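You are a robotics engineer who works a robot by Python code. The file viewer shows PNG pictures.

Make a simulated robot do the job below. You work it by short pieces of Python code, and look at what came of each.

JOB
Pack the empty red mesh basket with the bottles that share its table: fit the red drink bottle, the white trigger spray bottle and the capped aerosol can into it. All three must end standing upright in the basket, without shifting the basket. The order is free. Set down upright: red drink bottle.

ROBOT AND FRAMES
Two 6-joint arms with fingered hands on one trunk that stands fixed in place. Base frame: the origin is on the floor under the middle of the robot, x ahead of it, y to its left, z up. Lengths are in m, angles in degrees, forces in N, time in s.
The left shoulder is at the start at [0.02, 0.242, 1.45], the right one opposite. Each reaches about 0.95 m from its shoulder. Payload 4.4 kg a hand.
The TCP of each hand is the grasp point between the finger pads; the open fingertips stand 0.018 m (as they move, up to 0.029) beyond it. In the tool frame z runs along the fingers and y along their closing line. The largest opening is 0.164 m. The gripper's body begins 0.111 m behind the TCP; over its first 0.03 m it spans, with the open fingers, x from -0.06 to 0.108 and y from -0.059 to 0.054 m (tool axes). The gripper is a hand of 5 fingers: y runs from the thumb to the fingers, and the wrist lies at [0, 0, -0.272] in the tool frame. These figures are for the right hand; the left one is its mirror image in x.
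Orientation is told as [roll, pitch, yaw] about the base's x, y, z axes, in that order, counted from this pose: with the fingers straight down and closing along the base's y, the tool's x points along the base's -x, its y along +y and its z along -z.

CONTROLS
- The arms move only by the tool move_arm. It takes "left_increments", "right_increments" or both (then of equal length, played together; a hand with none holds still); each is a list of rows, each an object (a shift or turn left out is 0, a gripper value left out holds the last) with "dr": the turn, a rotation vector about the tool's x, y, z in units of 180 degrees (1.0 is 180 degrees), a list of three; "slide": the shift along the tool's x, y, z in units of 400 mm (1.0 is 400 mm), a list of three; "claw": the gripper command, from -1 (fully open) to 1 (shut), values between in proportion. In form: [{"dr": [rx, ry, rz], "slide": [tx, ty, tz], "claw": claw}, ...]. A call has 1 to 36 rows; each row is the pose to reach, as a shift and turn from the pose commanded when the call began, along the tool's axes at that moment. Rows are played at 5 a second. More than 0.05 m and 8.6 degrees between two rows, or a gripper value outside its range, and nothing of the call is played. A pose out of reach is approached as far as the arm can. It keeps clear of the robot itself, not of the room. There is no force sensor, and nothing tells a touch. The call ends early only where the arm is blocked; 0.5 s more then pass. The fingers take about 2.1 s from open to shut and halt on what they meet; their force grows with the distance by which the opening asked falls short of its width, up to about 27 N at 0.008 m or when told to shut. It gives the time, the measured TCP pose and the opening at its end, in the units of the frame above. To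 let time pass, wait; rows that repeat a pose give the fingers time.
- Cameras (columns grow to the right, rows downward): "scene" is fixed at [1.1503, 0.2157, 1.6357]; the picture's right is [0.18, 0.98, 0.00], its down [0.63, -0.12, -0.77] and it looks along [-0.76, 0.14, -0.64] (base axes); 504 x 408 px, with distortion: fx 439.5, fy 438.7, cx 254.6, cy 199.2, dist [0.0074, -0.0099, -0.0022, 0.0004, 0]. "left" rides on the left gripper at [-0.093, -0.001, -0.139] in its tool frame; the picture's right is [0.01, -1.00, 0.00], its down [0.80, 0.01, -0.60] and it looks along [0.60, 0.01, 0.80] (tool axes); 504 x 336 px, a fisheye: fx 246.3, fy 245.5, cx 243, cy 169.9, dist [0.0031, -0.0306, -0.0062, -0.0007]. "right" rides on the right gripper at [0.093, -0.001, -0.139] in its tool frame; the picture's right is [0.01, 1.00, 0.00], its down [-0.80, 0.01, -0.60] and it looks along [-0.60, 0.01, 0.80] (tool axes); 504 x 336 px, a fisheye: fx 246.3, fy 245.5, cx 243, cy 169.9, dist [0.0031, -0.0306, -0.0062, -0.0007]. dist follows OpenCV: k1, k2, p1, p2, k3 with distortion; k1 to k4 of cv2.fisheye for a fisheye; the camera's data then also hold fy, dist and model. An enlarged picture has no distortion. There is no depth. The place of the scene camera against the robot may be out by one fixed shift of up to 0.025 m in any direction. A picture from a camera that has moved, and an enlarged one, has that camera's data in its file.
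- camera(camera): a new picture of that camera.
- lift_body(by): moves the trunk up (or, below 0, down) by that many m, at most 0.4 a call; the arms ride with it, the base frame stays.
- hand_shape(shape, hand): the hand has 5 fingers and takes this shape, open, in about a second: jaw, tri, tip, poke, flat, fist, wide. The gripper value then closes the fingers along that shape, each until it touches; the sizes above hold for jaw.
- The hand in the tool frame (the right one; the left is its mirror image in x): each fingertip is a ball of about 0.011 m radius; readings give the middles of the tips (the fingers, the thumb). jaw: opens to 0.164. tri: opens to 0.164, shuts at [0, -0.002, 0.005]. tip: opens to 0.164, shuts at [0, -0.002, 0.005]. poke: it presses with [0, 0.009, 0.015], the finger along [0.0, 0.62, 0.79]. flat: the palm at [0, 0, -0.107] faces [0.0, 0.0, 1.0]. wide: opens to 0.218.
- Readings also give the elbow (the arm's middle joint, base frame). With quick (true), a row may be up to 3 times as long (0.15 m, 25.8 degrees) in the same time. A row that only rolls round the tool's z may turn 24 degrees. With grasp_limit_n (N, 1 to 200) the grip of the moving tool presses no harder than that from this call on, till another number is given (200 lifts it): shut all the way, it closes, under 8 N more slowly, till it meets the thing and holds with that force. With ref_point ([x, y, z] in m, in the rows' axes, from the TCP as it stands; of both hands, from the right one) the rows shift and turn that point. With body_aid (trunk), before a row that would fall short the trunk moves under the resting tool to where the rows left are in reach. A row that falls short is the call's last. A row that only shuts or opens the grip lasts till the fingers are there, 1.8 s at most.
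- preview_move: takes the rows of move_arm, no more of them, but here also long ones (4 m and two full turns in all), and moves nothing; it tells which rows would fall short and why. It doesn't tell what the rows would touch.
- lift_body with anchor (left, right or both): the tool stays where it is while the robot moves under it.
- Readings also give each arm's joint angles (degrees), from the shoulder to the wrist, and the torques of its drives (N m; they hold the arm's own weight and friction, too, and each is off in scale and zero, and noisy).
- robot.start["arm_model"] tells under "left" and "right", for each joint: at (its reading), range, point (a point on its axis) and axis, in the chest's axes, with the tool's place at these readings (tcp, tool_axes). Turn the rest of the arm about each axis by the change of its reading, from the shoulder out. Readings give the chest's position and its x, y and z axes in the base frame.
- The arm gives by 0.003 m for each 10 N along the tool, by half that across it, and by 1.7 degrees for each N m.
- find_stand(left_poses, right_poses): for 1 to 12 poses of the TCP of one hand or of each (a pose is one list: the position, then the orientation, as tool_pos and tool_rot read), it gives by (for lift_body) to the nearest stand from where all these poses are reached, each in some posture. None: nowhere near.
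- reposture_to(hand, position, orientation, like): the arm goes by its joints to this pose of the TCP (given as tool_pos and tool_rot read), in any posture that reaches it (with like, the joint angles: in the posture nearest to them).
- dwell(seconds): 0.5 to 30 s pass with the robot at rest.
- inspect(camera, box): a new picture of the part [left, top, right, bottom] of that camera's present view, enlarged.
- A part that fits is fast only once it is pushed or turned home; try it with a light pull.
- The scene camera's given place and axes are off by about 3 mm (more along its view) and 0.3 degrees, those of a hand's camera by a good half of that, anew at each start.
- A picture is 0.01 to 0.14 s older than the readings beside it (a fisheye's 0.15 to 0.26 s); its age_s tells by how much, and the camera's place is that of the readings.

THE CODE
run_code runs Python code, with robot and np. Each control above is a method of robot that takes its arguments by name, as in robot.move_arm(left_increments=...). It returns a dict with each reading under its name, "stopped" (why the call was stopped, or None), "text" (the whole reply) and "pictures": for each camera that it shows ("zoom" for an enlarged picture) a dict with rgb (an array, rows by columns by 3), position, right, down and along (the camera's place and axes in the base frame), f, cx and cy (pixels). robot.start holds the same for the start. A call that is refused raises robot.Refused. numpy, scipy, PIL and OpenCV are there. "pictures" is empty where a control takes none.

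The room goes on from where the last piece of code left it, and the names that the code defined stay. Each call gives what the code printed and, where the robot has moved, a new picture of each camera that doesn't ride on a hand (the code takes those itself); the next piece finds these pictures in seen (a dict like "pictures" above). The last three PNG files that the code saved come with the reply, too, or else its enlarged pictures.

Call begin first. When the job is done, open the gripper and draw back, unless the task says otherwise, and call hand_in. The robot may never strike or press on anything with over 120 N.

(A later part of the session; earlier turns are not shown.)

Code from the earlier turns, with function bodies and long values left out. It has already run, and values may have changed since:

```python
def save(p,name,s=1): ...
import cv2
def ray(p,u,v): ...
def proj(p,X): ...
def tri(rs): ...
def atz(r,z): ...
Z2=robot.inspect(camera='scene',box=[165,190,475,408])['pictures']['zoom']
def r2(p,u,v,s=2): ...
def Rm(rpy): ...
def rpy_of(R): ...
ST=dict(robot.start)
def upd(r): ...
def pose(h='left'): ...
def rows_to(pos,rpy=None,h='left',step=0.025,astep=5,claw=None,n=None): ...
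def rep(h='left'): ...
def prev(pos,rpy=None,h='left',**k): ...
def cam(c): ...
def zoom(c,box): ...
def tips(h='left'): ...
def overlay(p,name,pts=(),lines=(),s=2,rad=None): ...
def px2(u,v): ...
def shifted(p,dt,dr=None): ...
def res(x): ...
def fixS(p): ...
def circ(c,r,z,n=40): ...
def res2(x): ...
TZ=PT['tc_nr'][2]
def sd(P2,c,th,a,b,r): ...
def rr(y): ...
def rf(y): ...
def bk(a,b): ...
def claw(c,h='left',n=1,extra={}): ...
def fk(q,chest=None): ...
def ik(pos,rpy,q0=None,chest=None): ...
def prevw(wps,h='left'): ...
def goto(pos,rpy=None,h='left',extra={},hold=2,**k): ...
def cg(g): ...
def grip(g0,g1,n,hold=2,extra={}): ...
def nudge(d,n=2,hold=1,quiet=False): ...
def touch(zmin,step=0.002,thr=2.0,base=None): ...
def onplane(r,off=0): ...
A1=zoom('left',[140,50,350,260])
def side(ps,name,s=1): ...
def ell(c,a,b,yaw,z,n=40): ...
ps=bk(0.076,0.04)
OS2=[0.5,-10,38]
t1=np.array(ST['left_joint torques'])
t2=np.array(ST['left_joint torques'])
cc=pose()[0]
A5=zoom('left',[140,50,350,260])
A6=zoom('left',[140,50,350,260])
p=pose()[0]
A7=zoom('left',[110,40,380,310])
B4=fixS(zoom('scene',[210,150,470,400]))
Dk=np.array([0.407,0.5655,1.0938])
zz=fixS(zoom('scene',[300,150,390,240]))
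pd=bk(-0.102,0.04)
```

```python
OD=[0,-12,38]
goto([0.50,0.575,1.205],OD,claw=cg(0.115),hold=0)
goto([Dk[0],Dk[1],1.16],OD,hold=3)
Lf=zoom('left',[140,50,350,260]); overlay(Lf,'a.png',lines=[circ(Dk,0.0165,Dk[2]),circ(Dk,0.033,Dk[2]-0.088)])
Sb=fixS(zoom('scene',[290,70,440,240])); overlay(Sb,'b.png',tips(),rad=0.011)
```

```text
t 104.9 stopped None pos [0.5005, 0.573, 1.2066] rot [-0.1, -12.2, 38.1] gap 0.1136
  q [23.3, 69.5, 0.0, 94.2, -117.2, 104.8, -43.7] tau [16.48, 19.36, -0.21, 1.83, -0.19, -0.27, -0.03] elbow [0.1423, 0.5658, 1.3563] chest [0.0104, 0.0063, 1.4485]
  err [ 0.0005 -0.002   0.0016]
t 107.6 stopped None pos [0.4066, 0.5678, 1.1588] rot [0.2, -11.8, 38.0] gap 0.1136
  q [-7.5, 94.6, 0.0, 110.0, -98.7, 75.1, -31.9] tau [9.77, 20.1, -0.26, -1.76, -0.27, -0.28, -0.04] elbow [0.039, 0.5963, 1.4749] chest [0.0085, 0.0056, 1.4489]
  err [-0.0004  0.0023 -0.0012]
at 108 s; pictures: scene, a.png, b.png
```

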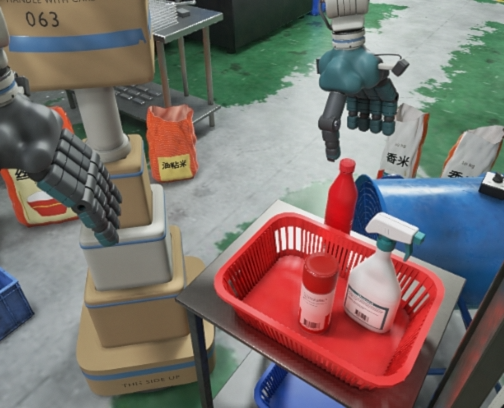

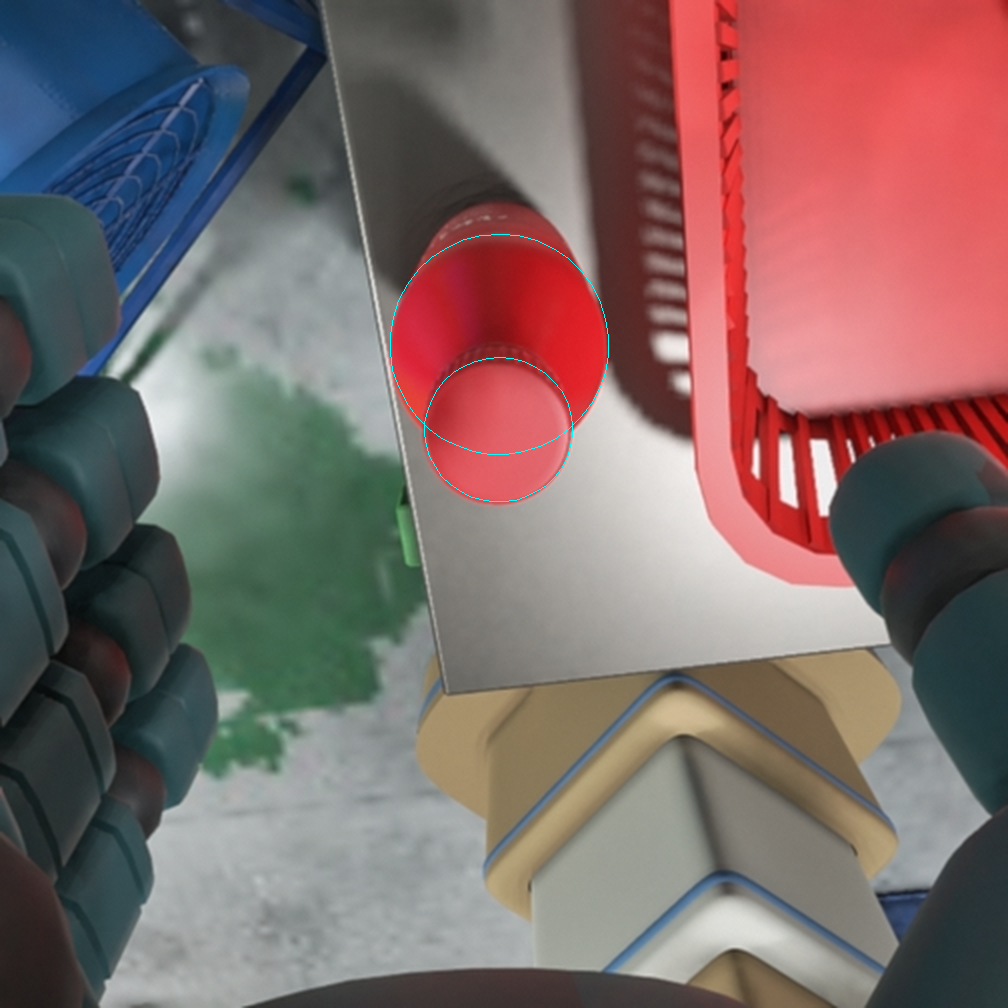

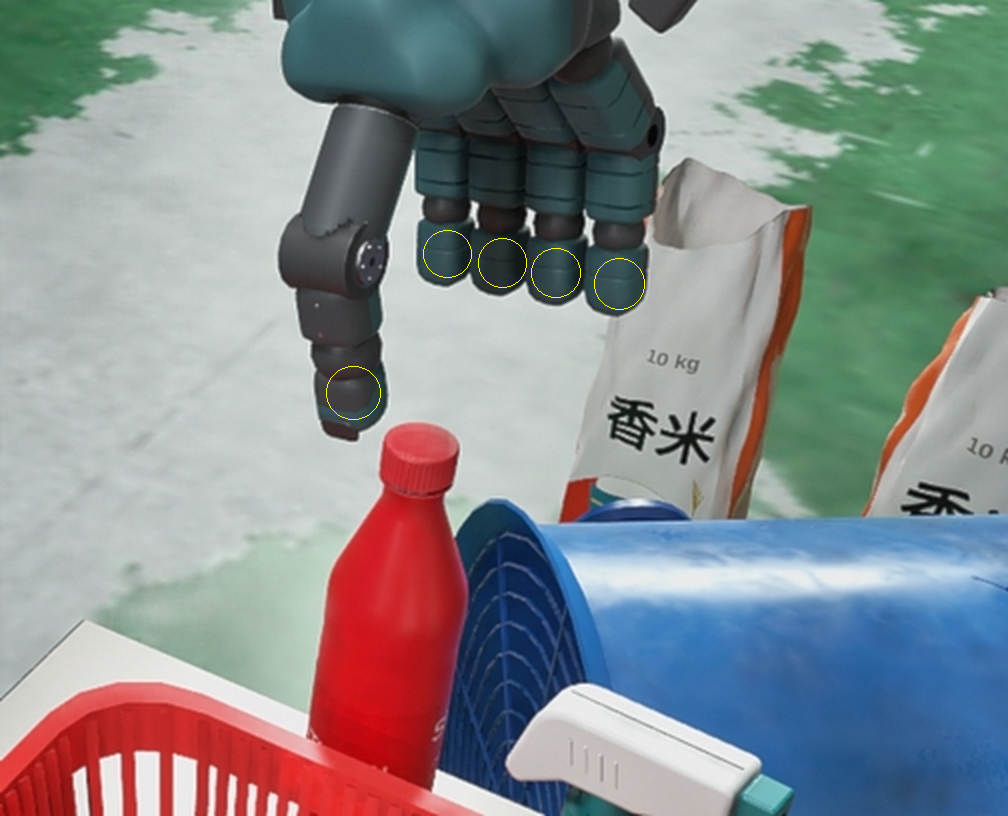

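```python
fd=np.array([np.cos(np.radians(38)),np.sin(np.radians(38)),0]); yd=np.array([-fd[1],fd[0],0])
GD=Dk-0.002*yd-0.0015*fd
goto([GD[0],GD[1],1.07],OD,step=0.02,hold=1)
goto([GD[0],GD[1],1.008],OD,step=0.014,hold=2)
Lf=zoom('left',[110,40,380,310]); overlay(Lf,'a.png',lines=[circ(Dk,0.0165,Dk[2]),circ(Dk,0.033,Dk[2]-0.088)])
Sb=fixS(zoom('scene',[295,120,415,240])); overlay(Sb,'b.png',tips(),rad=0.011,lines=[circ(Dk,0.0165,Dk[2])])
```

```text
t 109.5 stopped None pos [0.4067, 0.564, 1.0704] rot [-0.1, -12.1, 37.9] gap 0.1136
  q [-5.1, 73.7, 0.0, 107.8, -117.0, 82.8, -35.9] tau [9.51, 19.76, -0.27, 1.95, -0.27, -0.29, 0.05] elbow [0.0334, 0.5815, 1.3495] chest [0.0085, 0.0055, 1.4489]
  err [-0.0003  0.001   0.0004]
t 112.1 stopped None pos [0.4087, 0.5629, 1.0065] rot [0.0, -12.2, 37.9] gap 0.1136
  q [-4.6, 61.9, 0.0, 103.5, -127.7, 83.7, -41.1] tau [9.53, 18.05, -0.18, 3.56, -0.44, -0.38, 0.04] elbow [0.0302, 0.5561, 1.2822] chest [0.0086, 0.0053, 1.4489]
  err [ 0.0017 -0.0001 -0.0015]
at 112 s; pictures: scene, a.png, b.png
```

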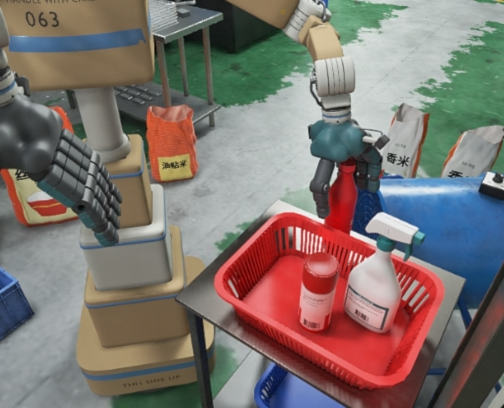

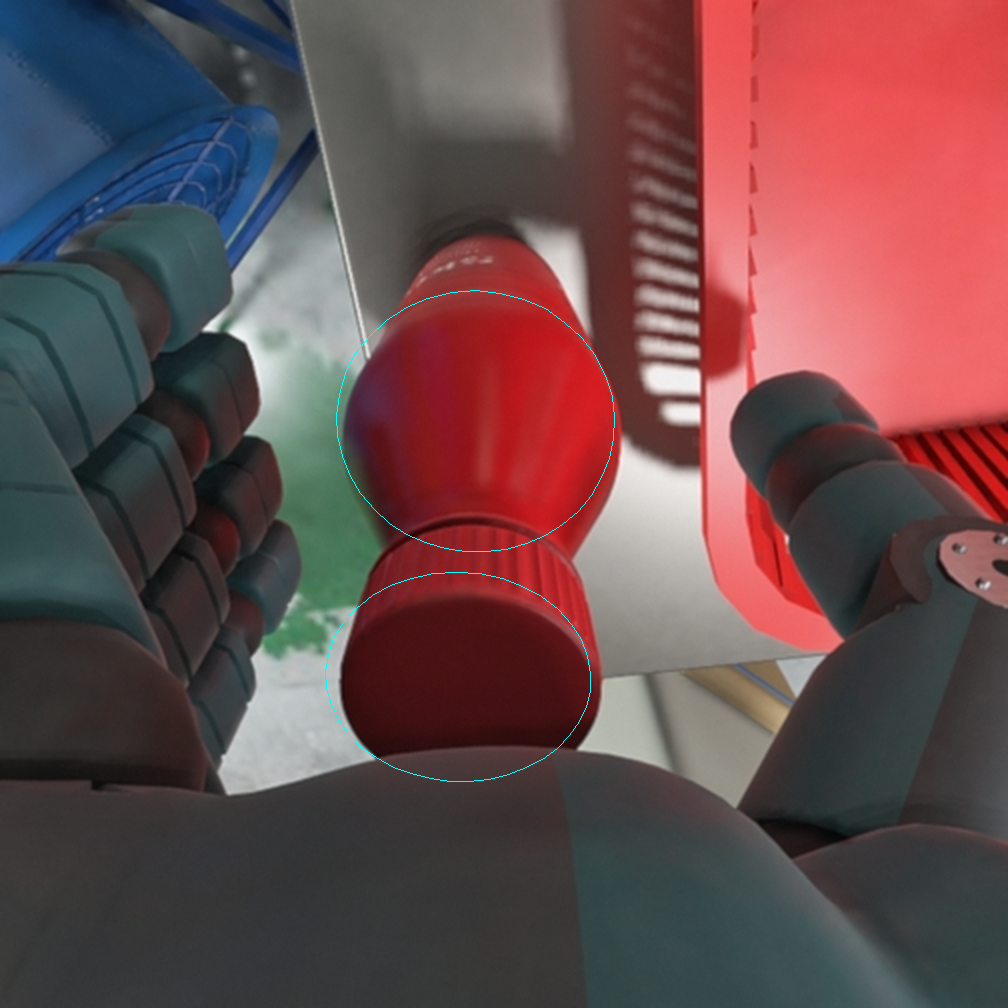

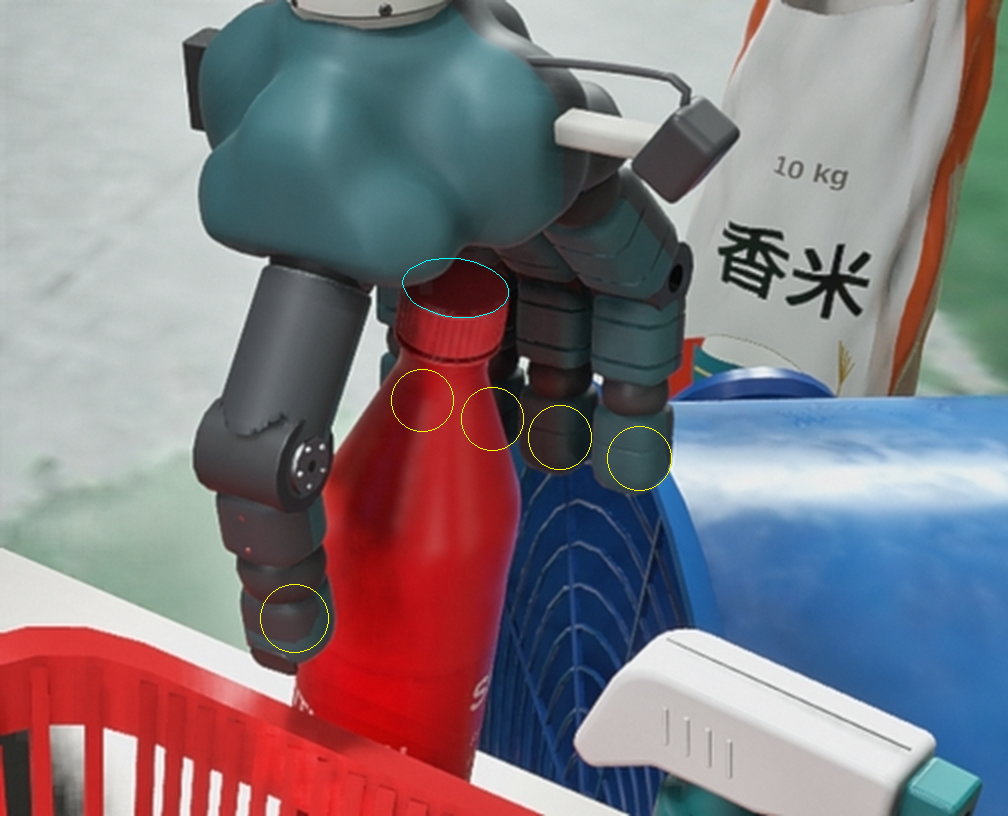

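```python
nudge(-0.003*fd+np.array([0,0,-0.002]))
nudge([0,0,-0.0025]); nudge([0,0,-0.002])
G1=zoom('left',[110,40,380,310])
grip(0.114,0.076,4,hold=0)
grip(0.076,0.048,8,hold=3)
PICK_D=pose()
G2=zoom('left',[110,40,380,310]); side([G1,G2],'a.png',1.4)
Sb=fixS(zoom('scene',[295,120,415,240])); overlay(Sb,'b.png',lines=[circ(Dk,0.0165,Dk[2]),circ(Dk,0.033,Dk[2]-0.088)])
```

```text
pos [0.406, 0.5602, 1.0053] rot [-0.1, -12.2, 37.9] gap 0.1136 tau [9.42, 18.04, -0.23, 3.53, -0.37, -0.43, 0.01] None
pos [0.4071, 0.56, 1.0028] rot [-0.1, -12.1, 37.9] gap 0.1136 tau [10.15, 18.14, -0.24, 3.49, -0.39, -0.39, 0.0] None
pos [0.4056, 0.5589, 1.0021] rot [-0.1, -12.2, 37.9] gap 0.1136 tau [9.75, 17.97, -0.31, 3.57, -0.3, -0.29, 0.03] None
t 116.3 stopped None pos [0.4056, 0.5588, 1.0022] rot [-0.1, -12.2, 37.9] gap 0.0754
  q [-4.9, 61.0, 0.0, 103.5, -128.5, 83.5, -41.3] tau [9.84, 18.1, -0.29, 3.62, -0.32, -0.33, 0.0] elbow [0.0274, 0.552, 1.2771] chest [0.0084, 0.0053, 1.4489]
  tips [[-0.0436, 0.0505, 0.0053], [-0.014, 0.0509, 0.0062], [0.0137, 0.0518, 0.006], [0.0428, 0.0508, 0.006], [0.0, -0.0514, 0.0032]]
t 119.1 stopped None pos [0.4055, 0.5592, 1.0016] rot [0.1, -12.1, 38.1] gap 0.0576
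  q [-4.9, 60.9, 0.0, 103.5, -128.7, 83.7, -41.3] tau [10.9, 17.78, -0.17, 4.33, -0.04, -0.63, 0.05] elbow [0.0294, 0.5504, 1.273] chest [0.0085, 0.0057, 1.4489]
  tips [[-0.0434, 0.0424, 0.0061], [-0.0137, 0.0423, 0.0061], [0.0139, 0.0419, 0.0058], [0.0433, 0.0418, 0.0059], [-0.0003, -0.0406, 0.0019]]
at 119 s; pictures: scene, a.png, b.png
```

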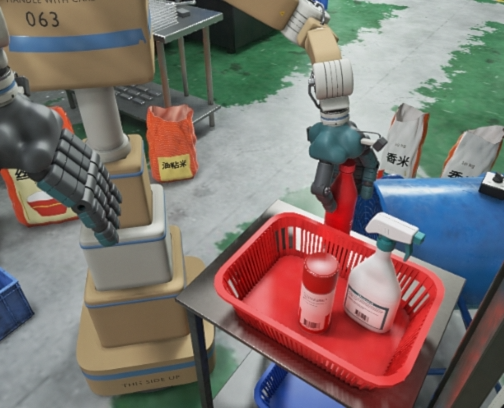

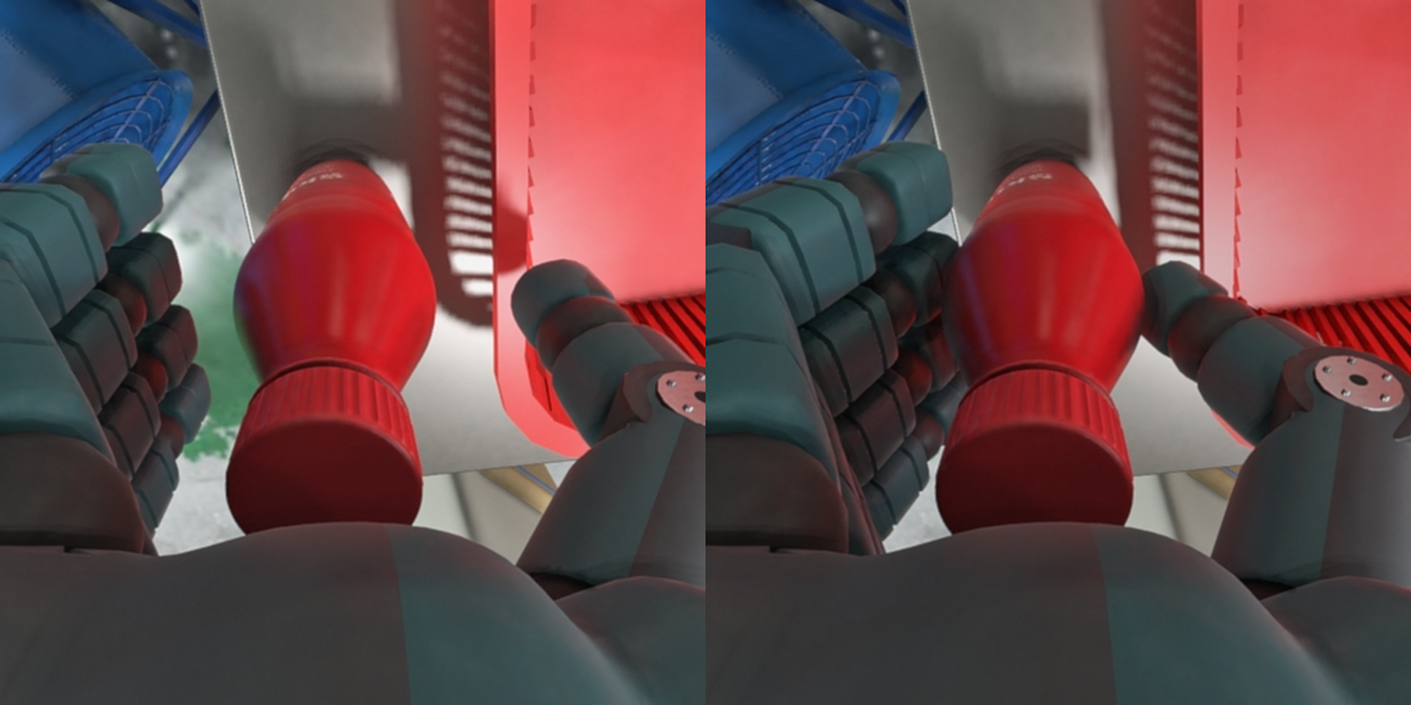

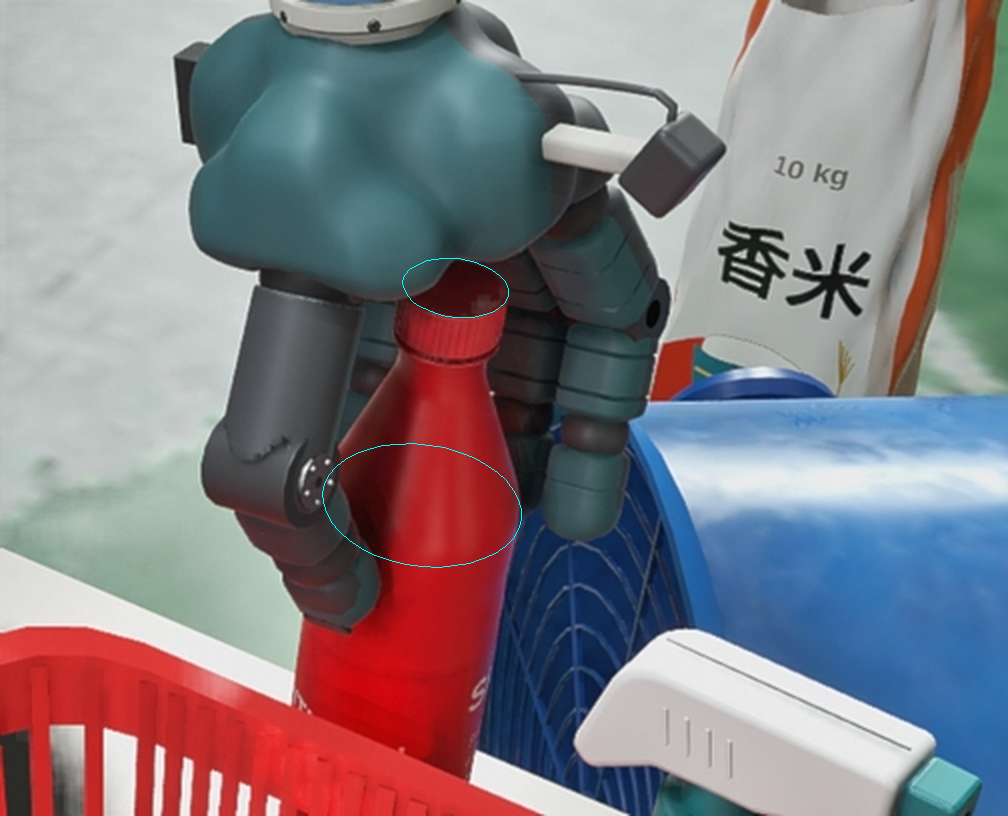

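```python
grip(0.048,0.040,2,hold=1)
nudge([0,0,0.015],n=6,hold=4)
G3=zoom('left',[110,40,380,310]); side([G2,G3],'a.png',1.4)
cc=pose()[0]; dd=cc-PICK_D[0]
Sb=fixS(zoom('scene',[295,120,415,240])); overlay(Sb,'b.png',lines=[circ(Dk+dd,0.0165,Dk[2]+dd[2]),circ(Dk+dd,0.033,Dk[2]-0.088+dd[2])])
```

```text
t 119.9 stopped None pos [0.4055, 0.5592, 1.0016] rot [0.1, -12.1, 38.1] gap 0.0576
  q [-4.8, 60.9, 0.0, 103.5, -128.7, 83.7, -41.3] tau [10.79, 18.18, -0.17, 4.32, -0.02, -0.66, 0.03] elbow [0.0294, 0.5504, 1.273] chest [0.0085, 0.0057, 1.4489]
  tips [[-0.0434, 0.0424, 0.0061], [-0.0137, 0.0423, 0.0061], [0.0139, 0.0419, 0.0058], [0.0433, 0.0418, 0.0059], [-0.0003, -0.0406, 0.0019]]
pos [0.4066, 0.5597, 1.0156] rot [-0.2, -12.0, 38.0] gap 0.0576 tau [11.34, 19.75, -0.33, 4.15, -0.57, -0.52, 0.0] None
at 122 s; pictures: scene, a.png, b.png
```

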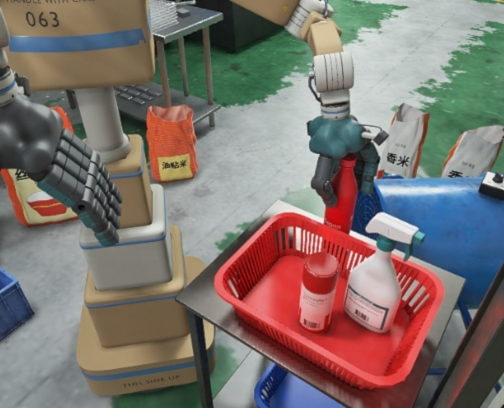

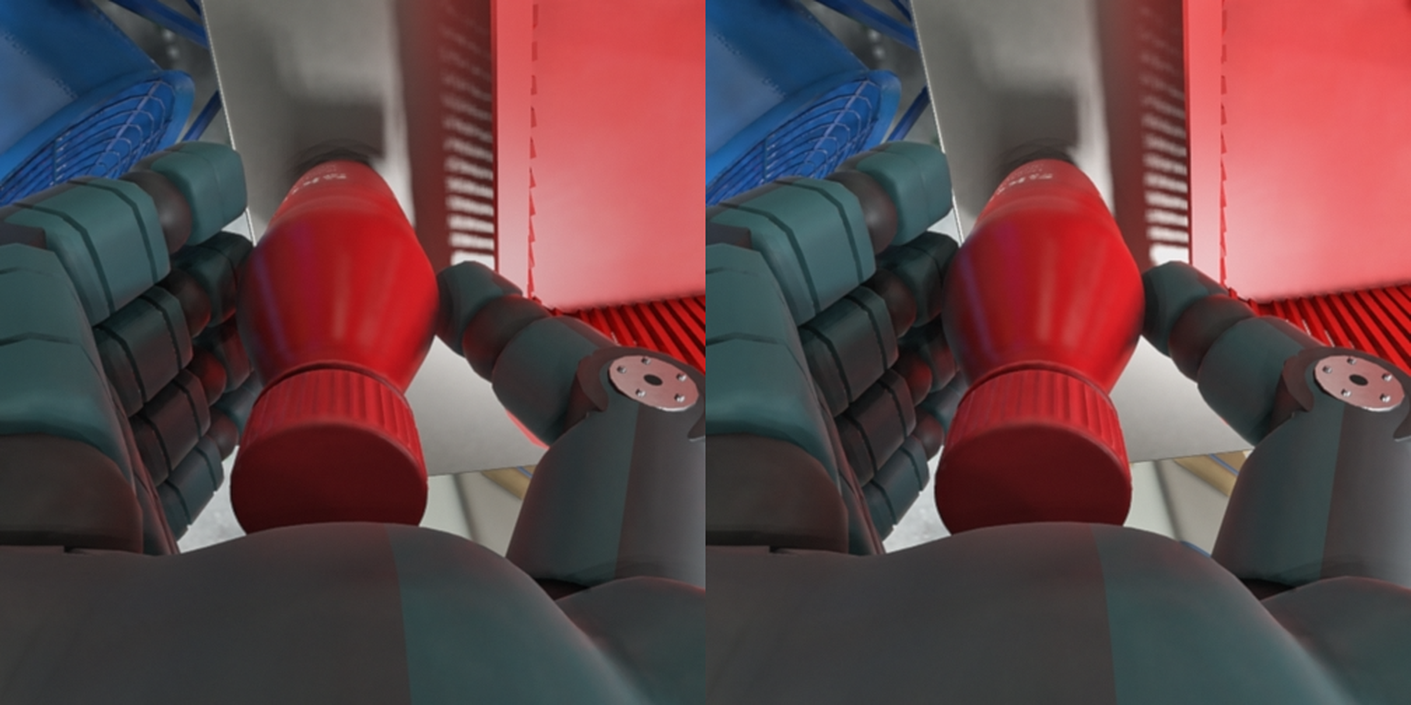

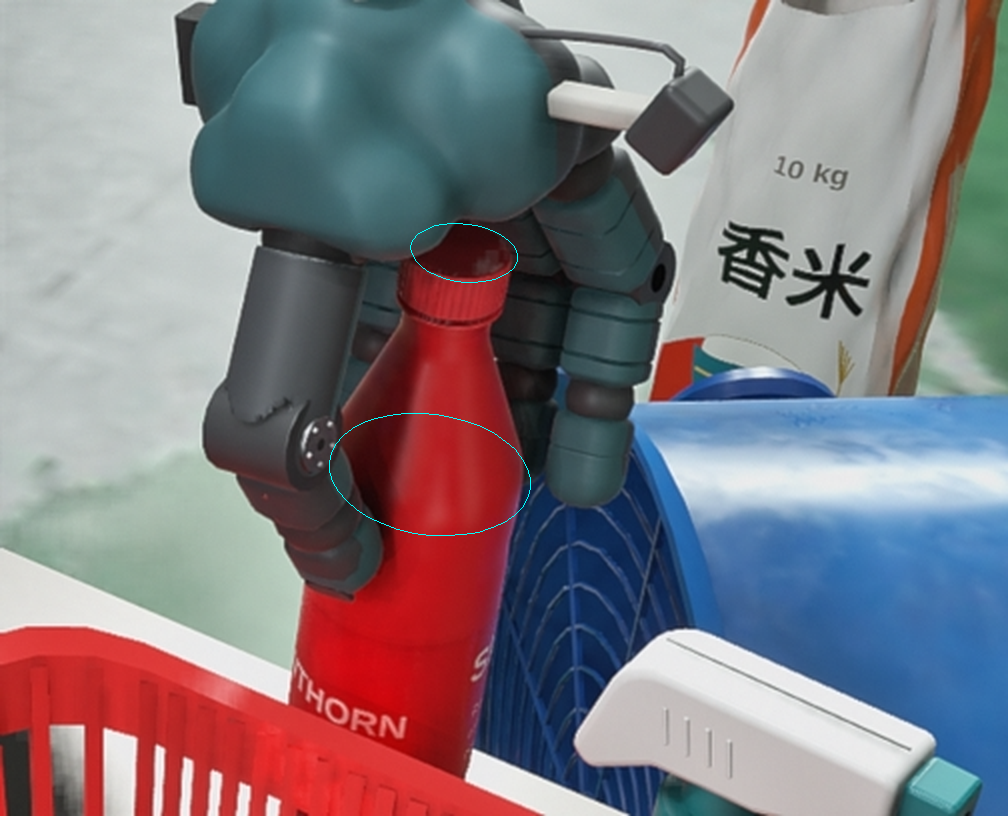

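```python
p=pose()[0]
OD2=[0,-12,22]
pd=bk(-0.099,0.038)
r=prevw([([p[0],p[1],1.135],OD),([0.46,0.49,1.135],[0,-12,30]),([pd[0],pd[1],1.132],OD2),([pd[0],pd[1],1.0],OD2)])
if r['text'].startswith('every'):
    goto([p[0],p[1],1.135],OD,step=0.018,hold=2)
    G4=zoom('left',[110,40,380,310])
    Sb=fixS(zoom('scene',[270,70,440,250])); save(Sb,'b.png',2); side([G3,G4],'a.png',1.4)
```

```text
every row is in reach
t 125.3 stopped None pos [0.4051, 0.5592, 1.1336] rot [-0.2, -12.0, 38.0] gap 0.0576
  q [-6.5, 88.5, 0.0, 111.2, -104.2, 78.0, -31.0] tau [12.23, 21.76, -0.18, -1.03, -0.58, -0.39, -0.04] elbow [0.0388, 0.598, 1.4373] chest [0.0088, 0.0061, 1.4489]
  err [-0.0015 -0.0005 -0.0014]
at 125 s; pictures: scene, b.png, a.png
```

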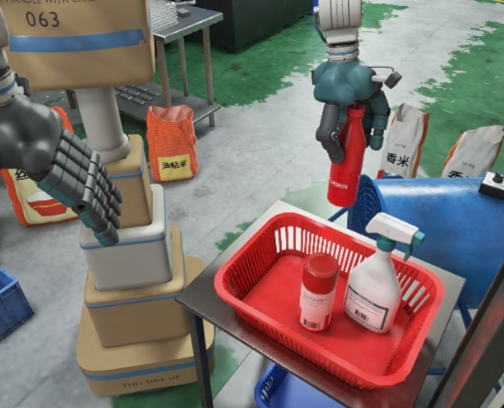

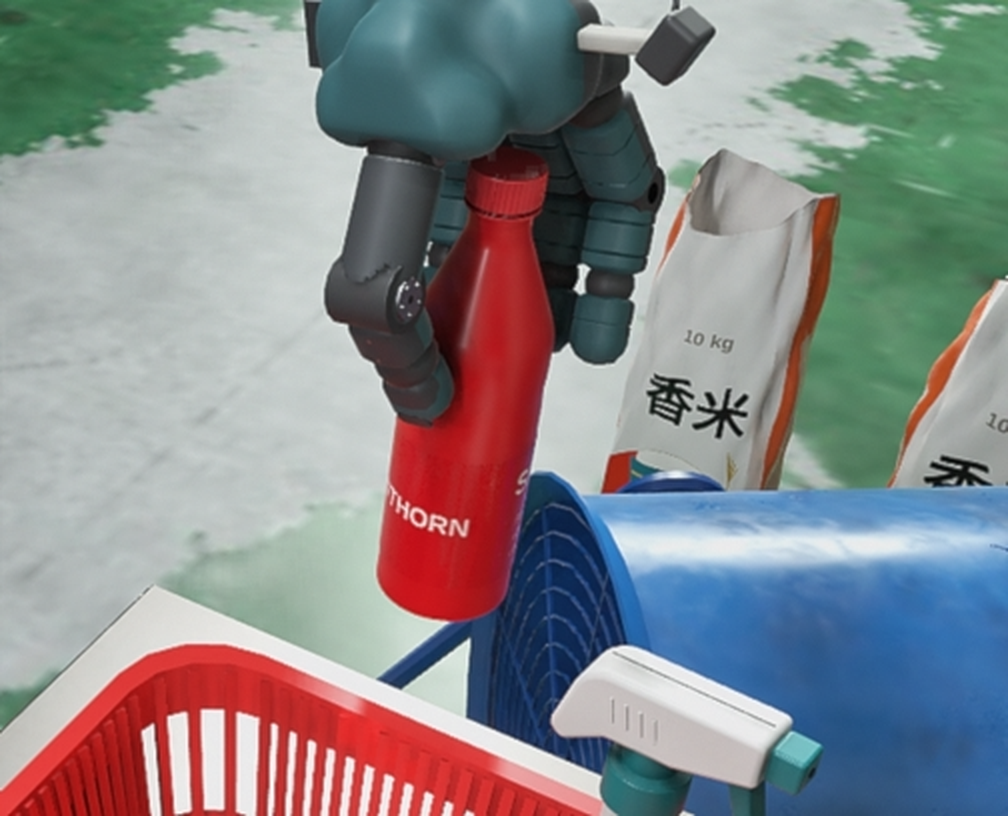

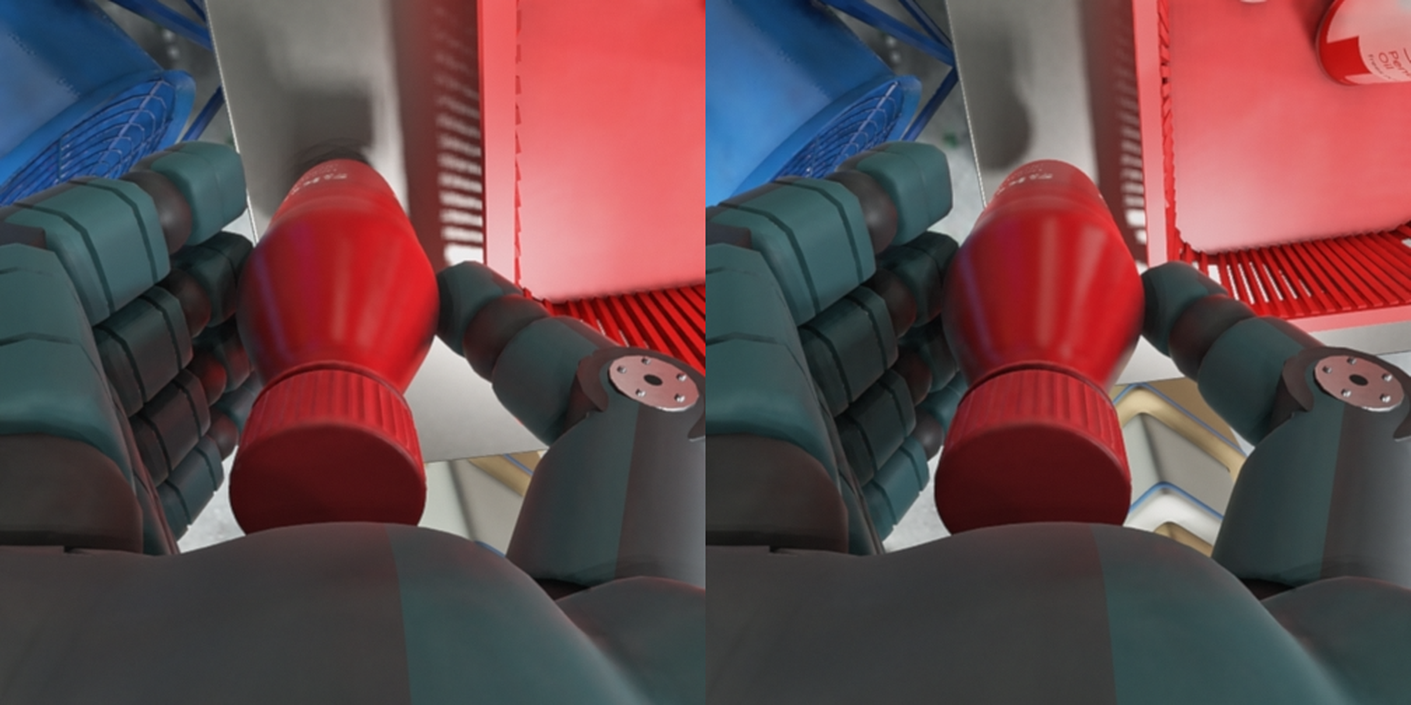

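```python
goto([pd[0],pd[1],1.132],OD2,step=0.015,hold=2)
goto([pd[0],pd[1],1.08],OD2,step=0.015,hold=2)
cc=pose()[0]; dz=cc[2]-PICK_D[0][2]
Lg=cam('left'); overlay(Lg,'a.png',lines=[circ(cc,0.033,TZ+0.004)])
Sb=fixS(zoom('scene',[210,110,450,350])); overlay(Sb,'b.png',lines=[circ(cc,0.032,TZ+dz),circ(cc,0.032,TZ+0.004),circ(cc,0.0165,Dk[2]+dz)])
```

```text
t 130.0 stopped None pos [0.5153, 0.4273, 1.131] rot [0.4, -11.8, 22.2] gap 0.0575
  q [23.7, 45.6, 0.0, 106.6, -135.6, 114.1, -50.6] tau [20.15, 14.49, -0.26, 5.28, -0.4, -0.7, -0.02] elbow [0.1835, 0.4824, 1.2415] chest [0.0095, 0.005, 1.4495]
  err [ 0.0012  0.0004 -0.001 ]
t 131.7 stopped None pos [0.5141, 0.4258, 1.0811] rot [-0.2, -12.1, 22.2] gap 0.0575
  q [19.3, 41.5, 0.0, 104.8, -141.2, 108.9, -53.9] tau [19.93, 14.9, -0.3, 6.7, -0.33, -0.68, 0.04] elbow [0.1616, 0.4694, 1.2133] chest [0.0093, 0.005, 1.4495]
  err [-0.     -0.0011  0.0011]
at 132 s; pictures: scene, a.png, b.png
```

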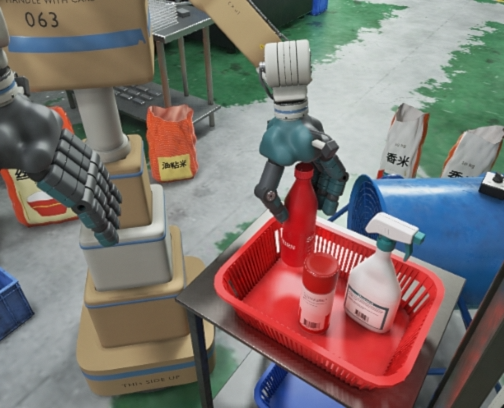

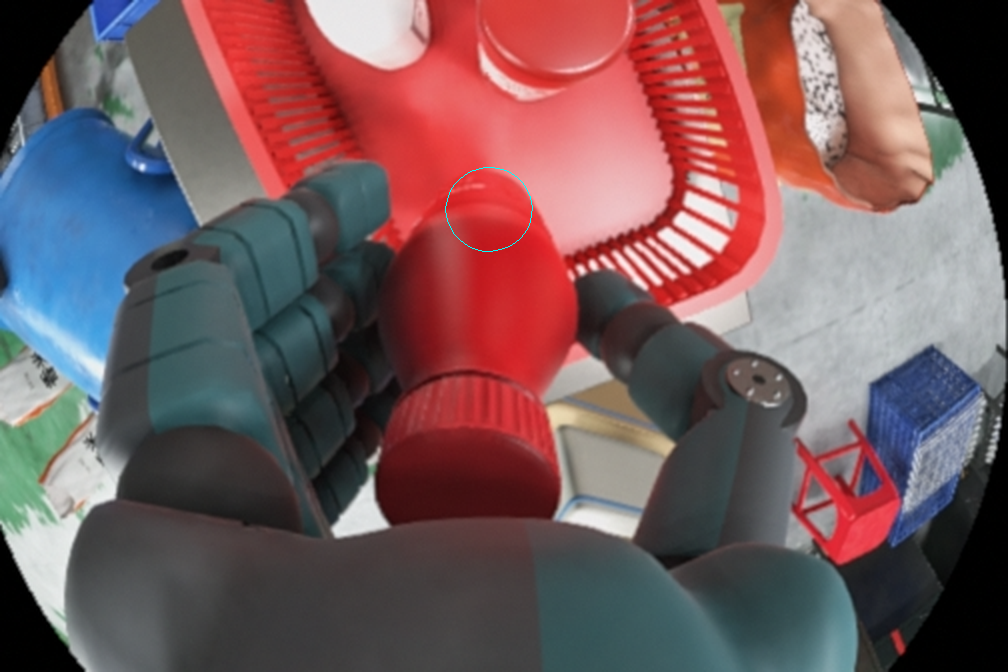

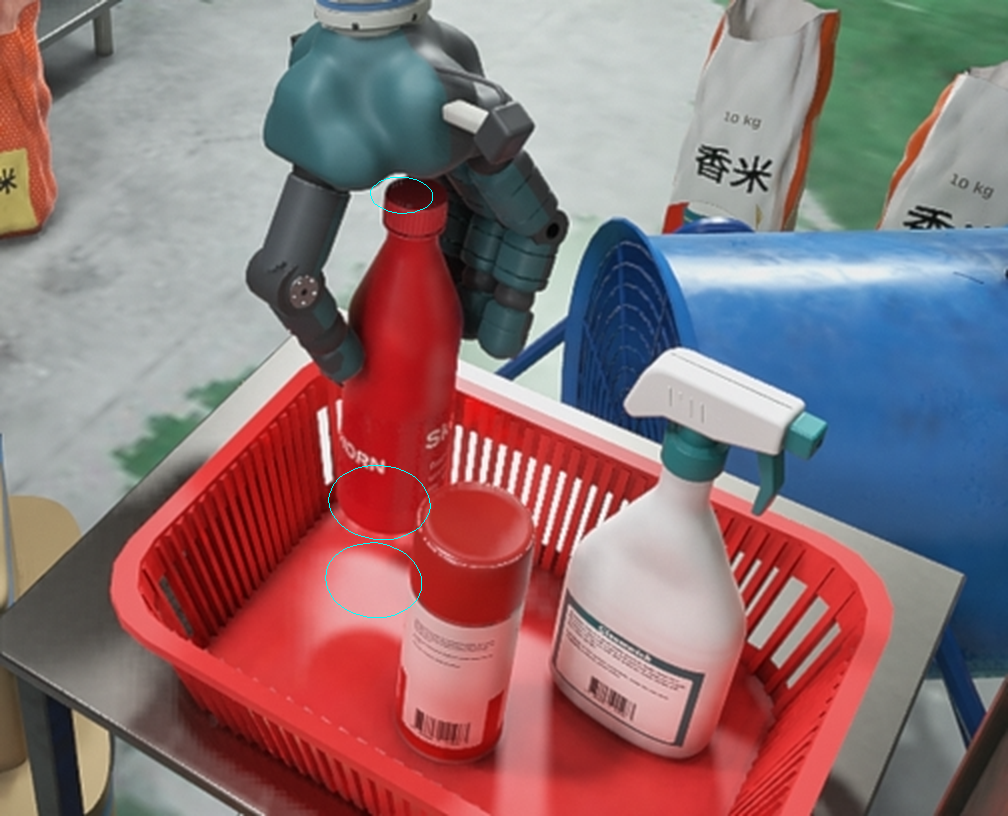

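```python
goto([pd[0],pd[1],1.018],OD2,step=0.013,hold=3)
nudge([0,0,-0.003]); t1=np.array(ST['left_joint torques'])
nudge([0,0,-0.002]); t2=np.array(ST['left_joint torques'])
touch(1.000,base=(t1+t2)/2,thr=2.6)
cc=pose()[0]
G5=zoom('left',[110,40,380,310]); side([G4,G5],'a.png',1.4)
Sb=fixS(zoom('scene',[220,130,400,320])); overlay(Sb,'b.png',lines=[circ(cc+np.array([0,0.005,0]),0.032,TZ+0.004),circ(cc+np.array([0,0.005,0]),0.0165,Dk[2]+0.004)])
```

```text
t 134.0 stopped None pos [0.5153, 0.4291, 1.0187] rot [0.2, -12.1, 21.6] gap 0.0575
  q [15.5, 36.2, 0.0, 100.5, -148.1, 102.5, -59.1] tau [18.75, 14.08, -0.14, 7.74, -0.36, -0.71, 0.02] elbow [0.1426, 0.4448, 1.1851] chest [0.0092, 0.0048, 1.4495]
  err [0.0012 0.0022 0.0007]
pos [0.5155, 0.4281, 1.0163] rot [0.2, -12.1, 21.6] gap 0.0575 tau [18.36, 13.68, -0.27, 8.01, -0.29, -0.75, 0.04] None
pos [0.5151, 0.4277, 1.0137] rot [0.2, -12.1, 21.6] gap 0.0575 tau [19.02, 13.4, -0.15, 7.85, -0.3, -0.73, 0.03] None
pos [0.5151, 0.4289, 1.0104] rot [0.2, -12.1, 21.6] gap 0.0575 tau [18.42, 13.25, -0.15, 7.92, -0.36, -0.79, 0.01] None
pos [0.5146, 0.4278, 1.0094] rot [0.2, -12.1, 21.6] gap 0.0575 tau [19.35, 13.13, -0.2, 7.81, -0.45, -0.83, -0.03] None
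pos [0.5146, 0.4288, 1.0075] rot [0.2, -12.1, 21.6] gap 0.0575 tau [18.32, 13.07, -0.18, 7.92, -0.4, -0.77, 0.0] None
pos [0.5149, 0.429, 1.0057] rot [0.2, -12.2, 21.6] gap 0.0578 tau [18.22, 12.29, -0.16, 7.12, -0.28, -0.59, -0.02] None
pos [0.5148, 0.4285, 1.0056] rot [0.1, -12.2, 21.4] gap 0.0578 tau [15.14, 11.92, -0.21, 5.76, 0.14, -0.41, 0.0] None
contact 7.339999999999996
at 139 s; pictures: scene, a.png, b.png
```

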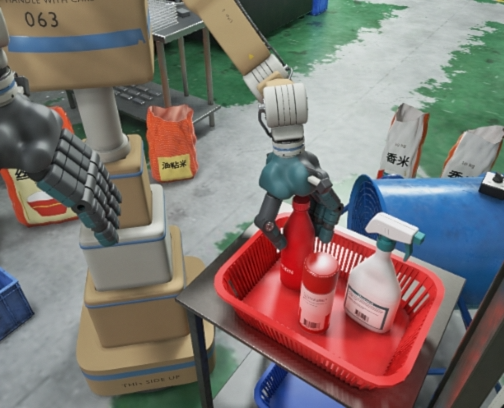

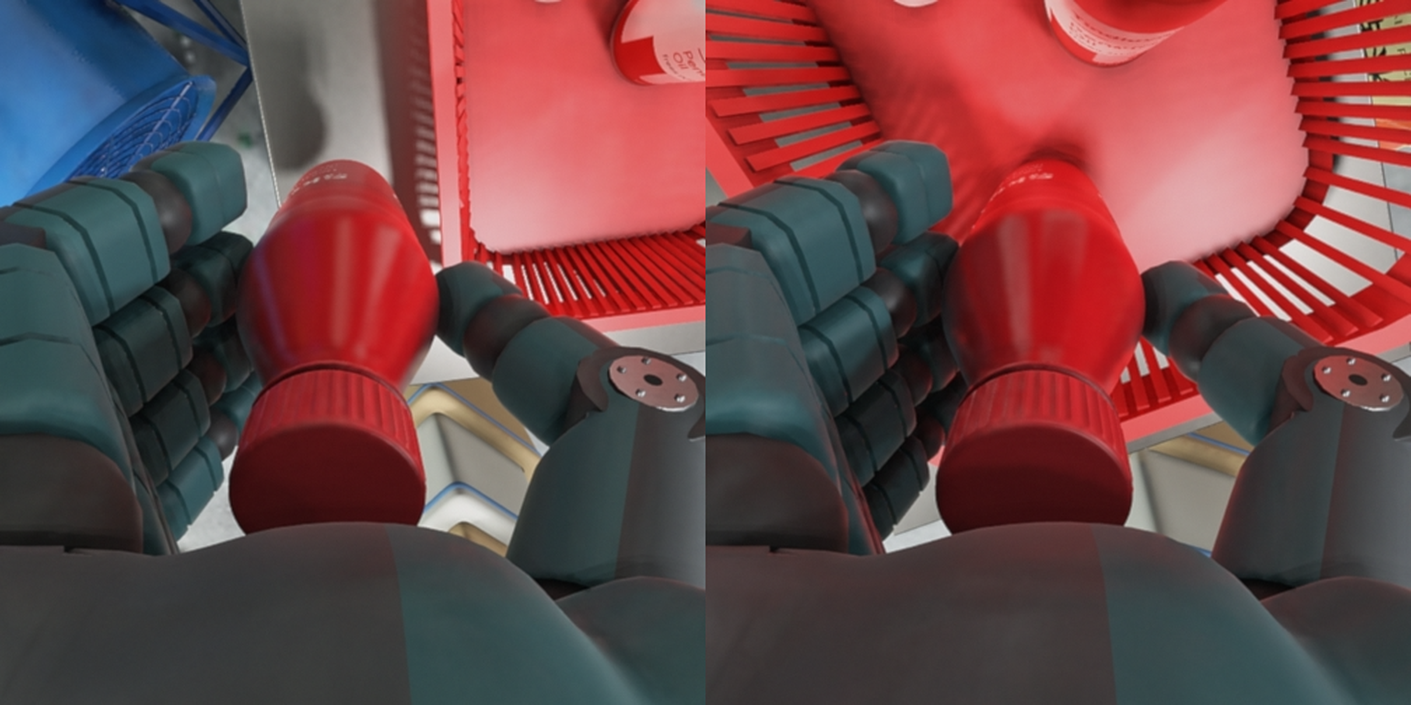

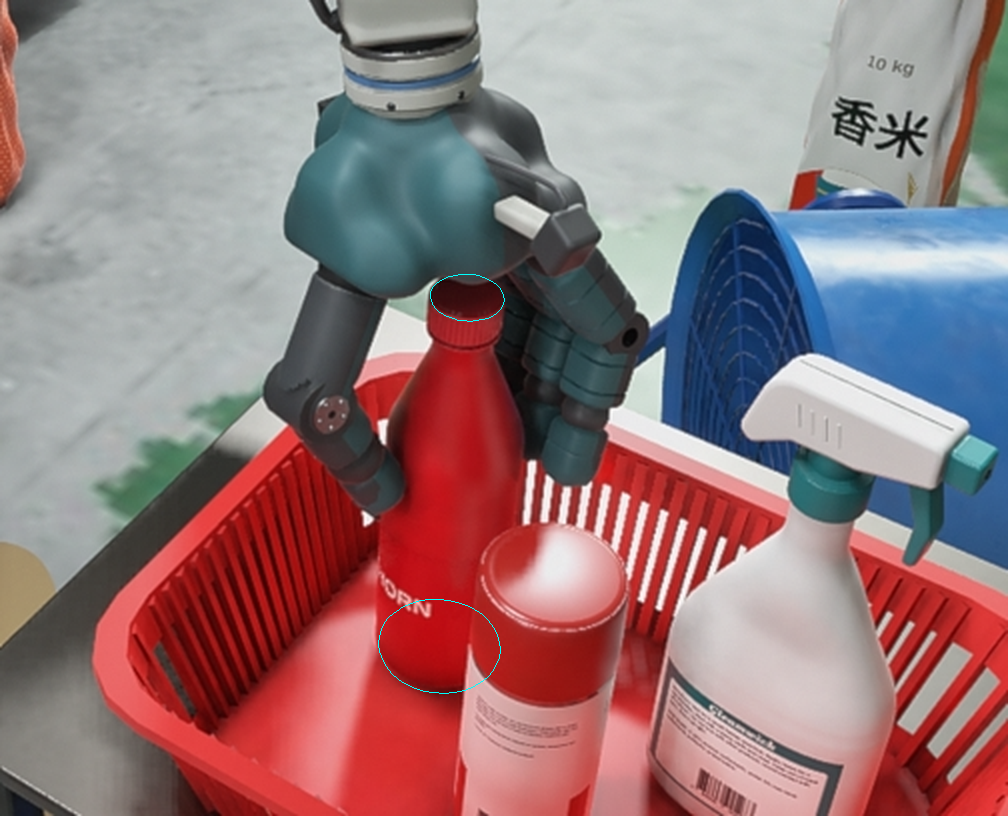

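```python
grip(0.046,0.068,7,hold=1)
grip(0.068,0.10,5,hold=1)
G6=zoom('left',[110,40,380,310])
p=pose()[0]
r=prevw([([p[0],p[1],1.12],OD2),([p[0],p[1],1.16],[0,-18,20]),([p[0]-0.01,p[1]+0.03,1.22],[0,-20,20]),([0.49,0.54,1.27],[0,-18,25])])
goto([p[0],p[1],1.125],OD2,step=0.016,hold=2)
G7=zoom('left',[110,40,380,310]); side([G6,G7],'a.png',1.4)
```

```text
t 141.3 stopped None pos [0.5153, 0.4282, 1.0037] rot [0.2, -12.2, 21.6] gap 0.0672
  q [14.9, 34.9, 0.0, 99.0, -149.7, 100.7, -60.2] tau [16.71, 12.4, -0.17, 6.49, -0.15, -0.53, 0.03] elbow [0.1397, 0.4395, 1.18] chest [0.009, 0.0042, 1.4493]
  tips [[-0.0431, 0.0452, 0.0062], [-0.0138, 0.0446, 0.0053], [0.014, 0.0444, 0.0059], [0.0431, 0.0452, 0.0065], [-0.0004, -0.0474, 0.0025]]
t 143.9 stopped None pos [0.5153, 0.4283, 1.0038] rot [0.2, -12.2, 21.6] gap 0.0989
  q [14.9, 34.9, 0.0, 99.0, -149.7, 100.7, -60.2] tau [16.3, 11.91, -0.22, 6.47, -0.17, -0.5, 0.0] elbow [0.1397, 0.4395, 1.18] chest [0.009, 0.0042, 1.4493]
  tips [[-0.0428, 0.0608, 0.0061], [-0.0142, 0.0613, 0.0061], [0.0138, 0.0608, 0.0067], [0.0432, 0.0611, 0.0061], [0.0002, -0.0638, 0.0031]]
every row is in reach
t 146.9 stopped None pos [0.5146, 0.4286, 1.1241] rot [-0.2, -11.9, 22.2] gap 0.099
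  q [22.7, 45.4, 0.0, 106.4, -135.9, 112.8, -51.0] tau [16.96, 14.28, -0.04, 4.75, -0.1, -0.5, 0.04] elbow [0.1791, 0.483, 1.2382] chest [0.0093, 0.0044, 1.4493]
  err [-0.0007  0.0003 -0.0009]
at 147 s; pictures: scene, a.png
```

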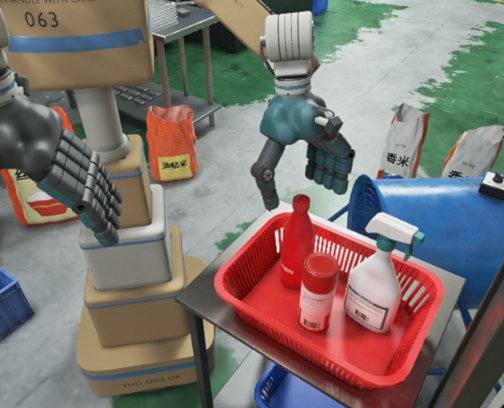

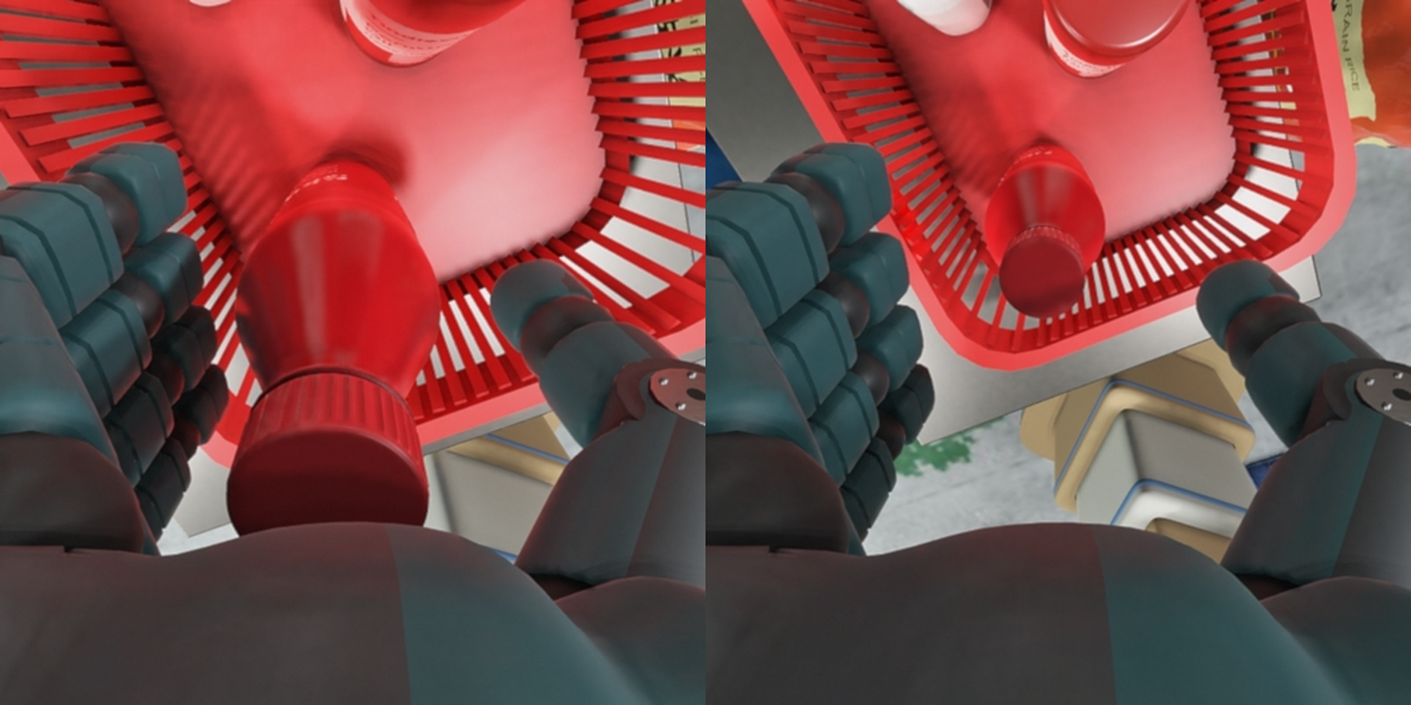

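```python
p=pose()[0]
goto([p[0],p[1],1.165],[0,-18,20],hold=0)
goto([p[0]-0.01,p[1]+0.03,1.22],[0,-20,20],hold=0)
goto([0.49,0.54,1.29],[0,-18,25],claw=-1,hold=3)
upd(robot.dwell(seconds=3)); rep()
F1=zoom('left',[120,0,440,260]); save(F1,'a.png',2)
F2=zoom('scene',[165,190,475,408]); side([Z2,F2],'b.png',1.5)
def redmask(p):
    a=np.asarray(p['rgb']).astype(float); return ((a[...,0]>1.6*a[...,1])&(a[...,0]>110)).astype(np.float32)
m0,m1=redmask(Z2),redmask(F2)
for nm,(x0,y0,x1,y1) in {'left corner':(70,170,130,250),'front corner':(330,330,420,385),'right corner':(425,170,470,260)}.items():
    print(nm,'px shift',cv2.phaseCorrelate(m0[y0:y1,x0:x1].copy(),m1[y0:y1,x0:x1].copy())[0],'mask diff',np.abs(m0-m1)[y0:y1,x0:x1].mean())
F3=zoom('scene',[205,170,455,395]); save(F3,'c.png',2)
```

```text
t 148.0 stopped None pos [0.5136, 0.4275, 1.1651] rot [0.1, -17.8, 20.1] gap 0.099
  q [22.4, 50.4, 0.0, 113.1, -132.7, 111.4, -48.0] tau [17.0, 13.84, -0.24, 3.43, -0.26, -0.52, -0.04] elbow [0.1703, 0.5042, 1.2586] chest [0.0091, 0.0045, 1.4493]
  err [-0.001  -0.0011  0.0001]
t 149.2 stopped None pos [0.5052, 0.459, 1.2192] rot [-0.1, -19.9, 19.6] gap 0.0988
  q [22.4, 64.4, 0.0, 114.3, -119.8, 105.8, -44.4] tau [15.01, 15.86, -0.24, 1.64, -0.59, -0.62, -0.04] elbow [0.1479, 0.5501, 1.3263] chest [0.0094, 0.0058, 1.4493]
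  err [ 0.0006  0.0004 -0.0008]
t 151.9 stopped None pos [0.4893, 0.5408, 1.2915] rot [0.3, -18.3, 25.2] gap 0.1634
  q [22.8, 83.2, 0.0, 104.8, -103.7, 99.5, -45.7] tau [13.87, 19.65, -0.24, -0.31, -0.41, -0.62, -0.01] elbow [0.1124, 0.585, 1.4297] chest [0.0099, 0.0057, 1.4492]
  err [-0.0007  0.0008  0.0015]
t 154.9 stopped None pos [0.4897, 0.541, 1.2913] rot [0.3, -18.3, 25.2] gap 0.1634
  q [22.9, 83.1, 0.0, 104.7, -103.8, 99.6, -45.8] tau [14.3, 19.44, -0.13, -0.48, -0.48, -0.55, -0.01] elbow [0.1146, 0.583, 1.4312] chest [0.0099, 0.0058, 1.4492]
left corner px shift (-0.07708555074238177, 0.03209789768457938) mask diff 0.016875
front corner px shift (0.07431197395145261, -0.05300182304971912) mask diff 0.0056565655
right corner px shift (0.40239213027112797, 0.14610569118178773) mask diff 0.002469136
at 155 s; pictures: scene, a.png, b.png, c.png
```

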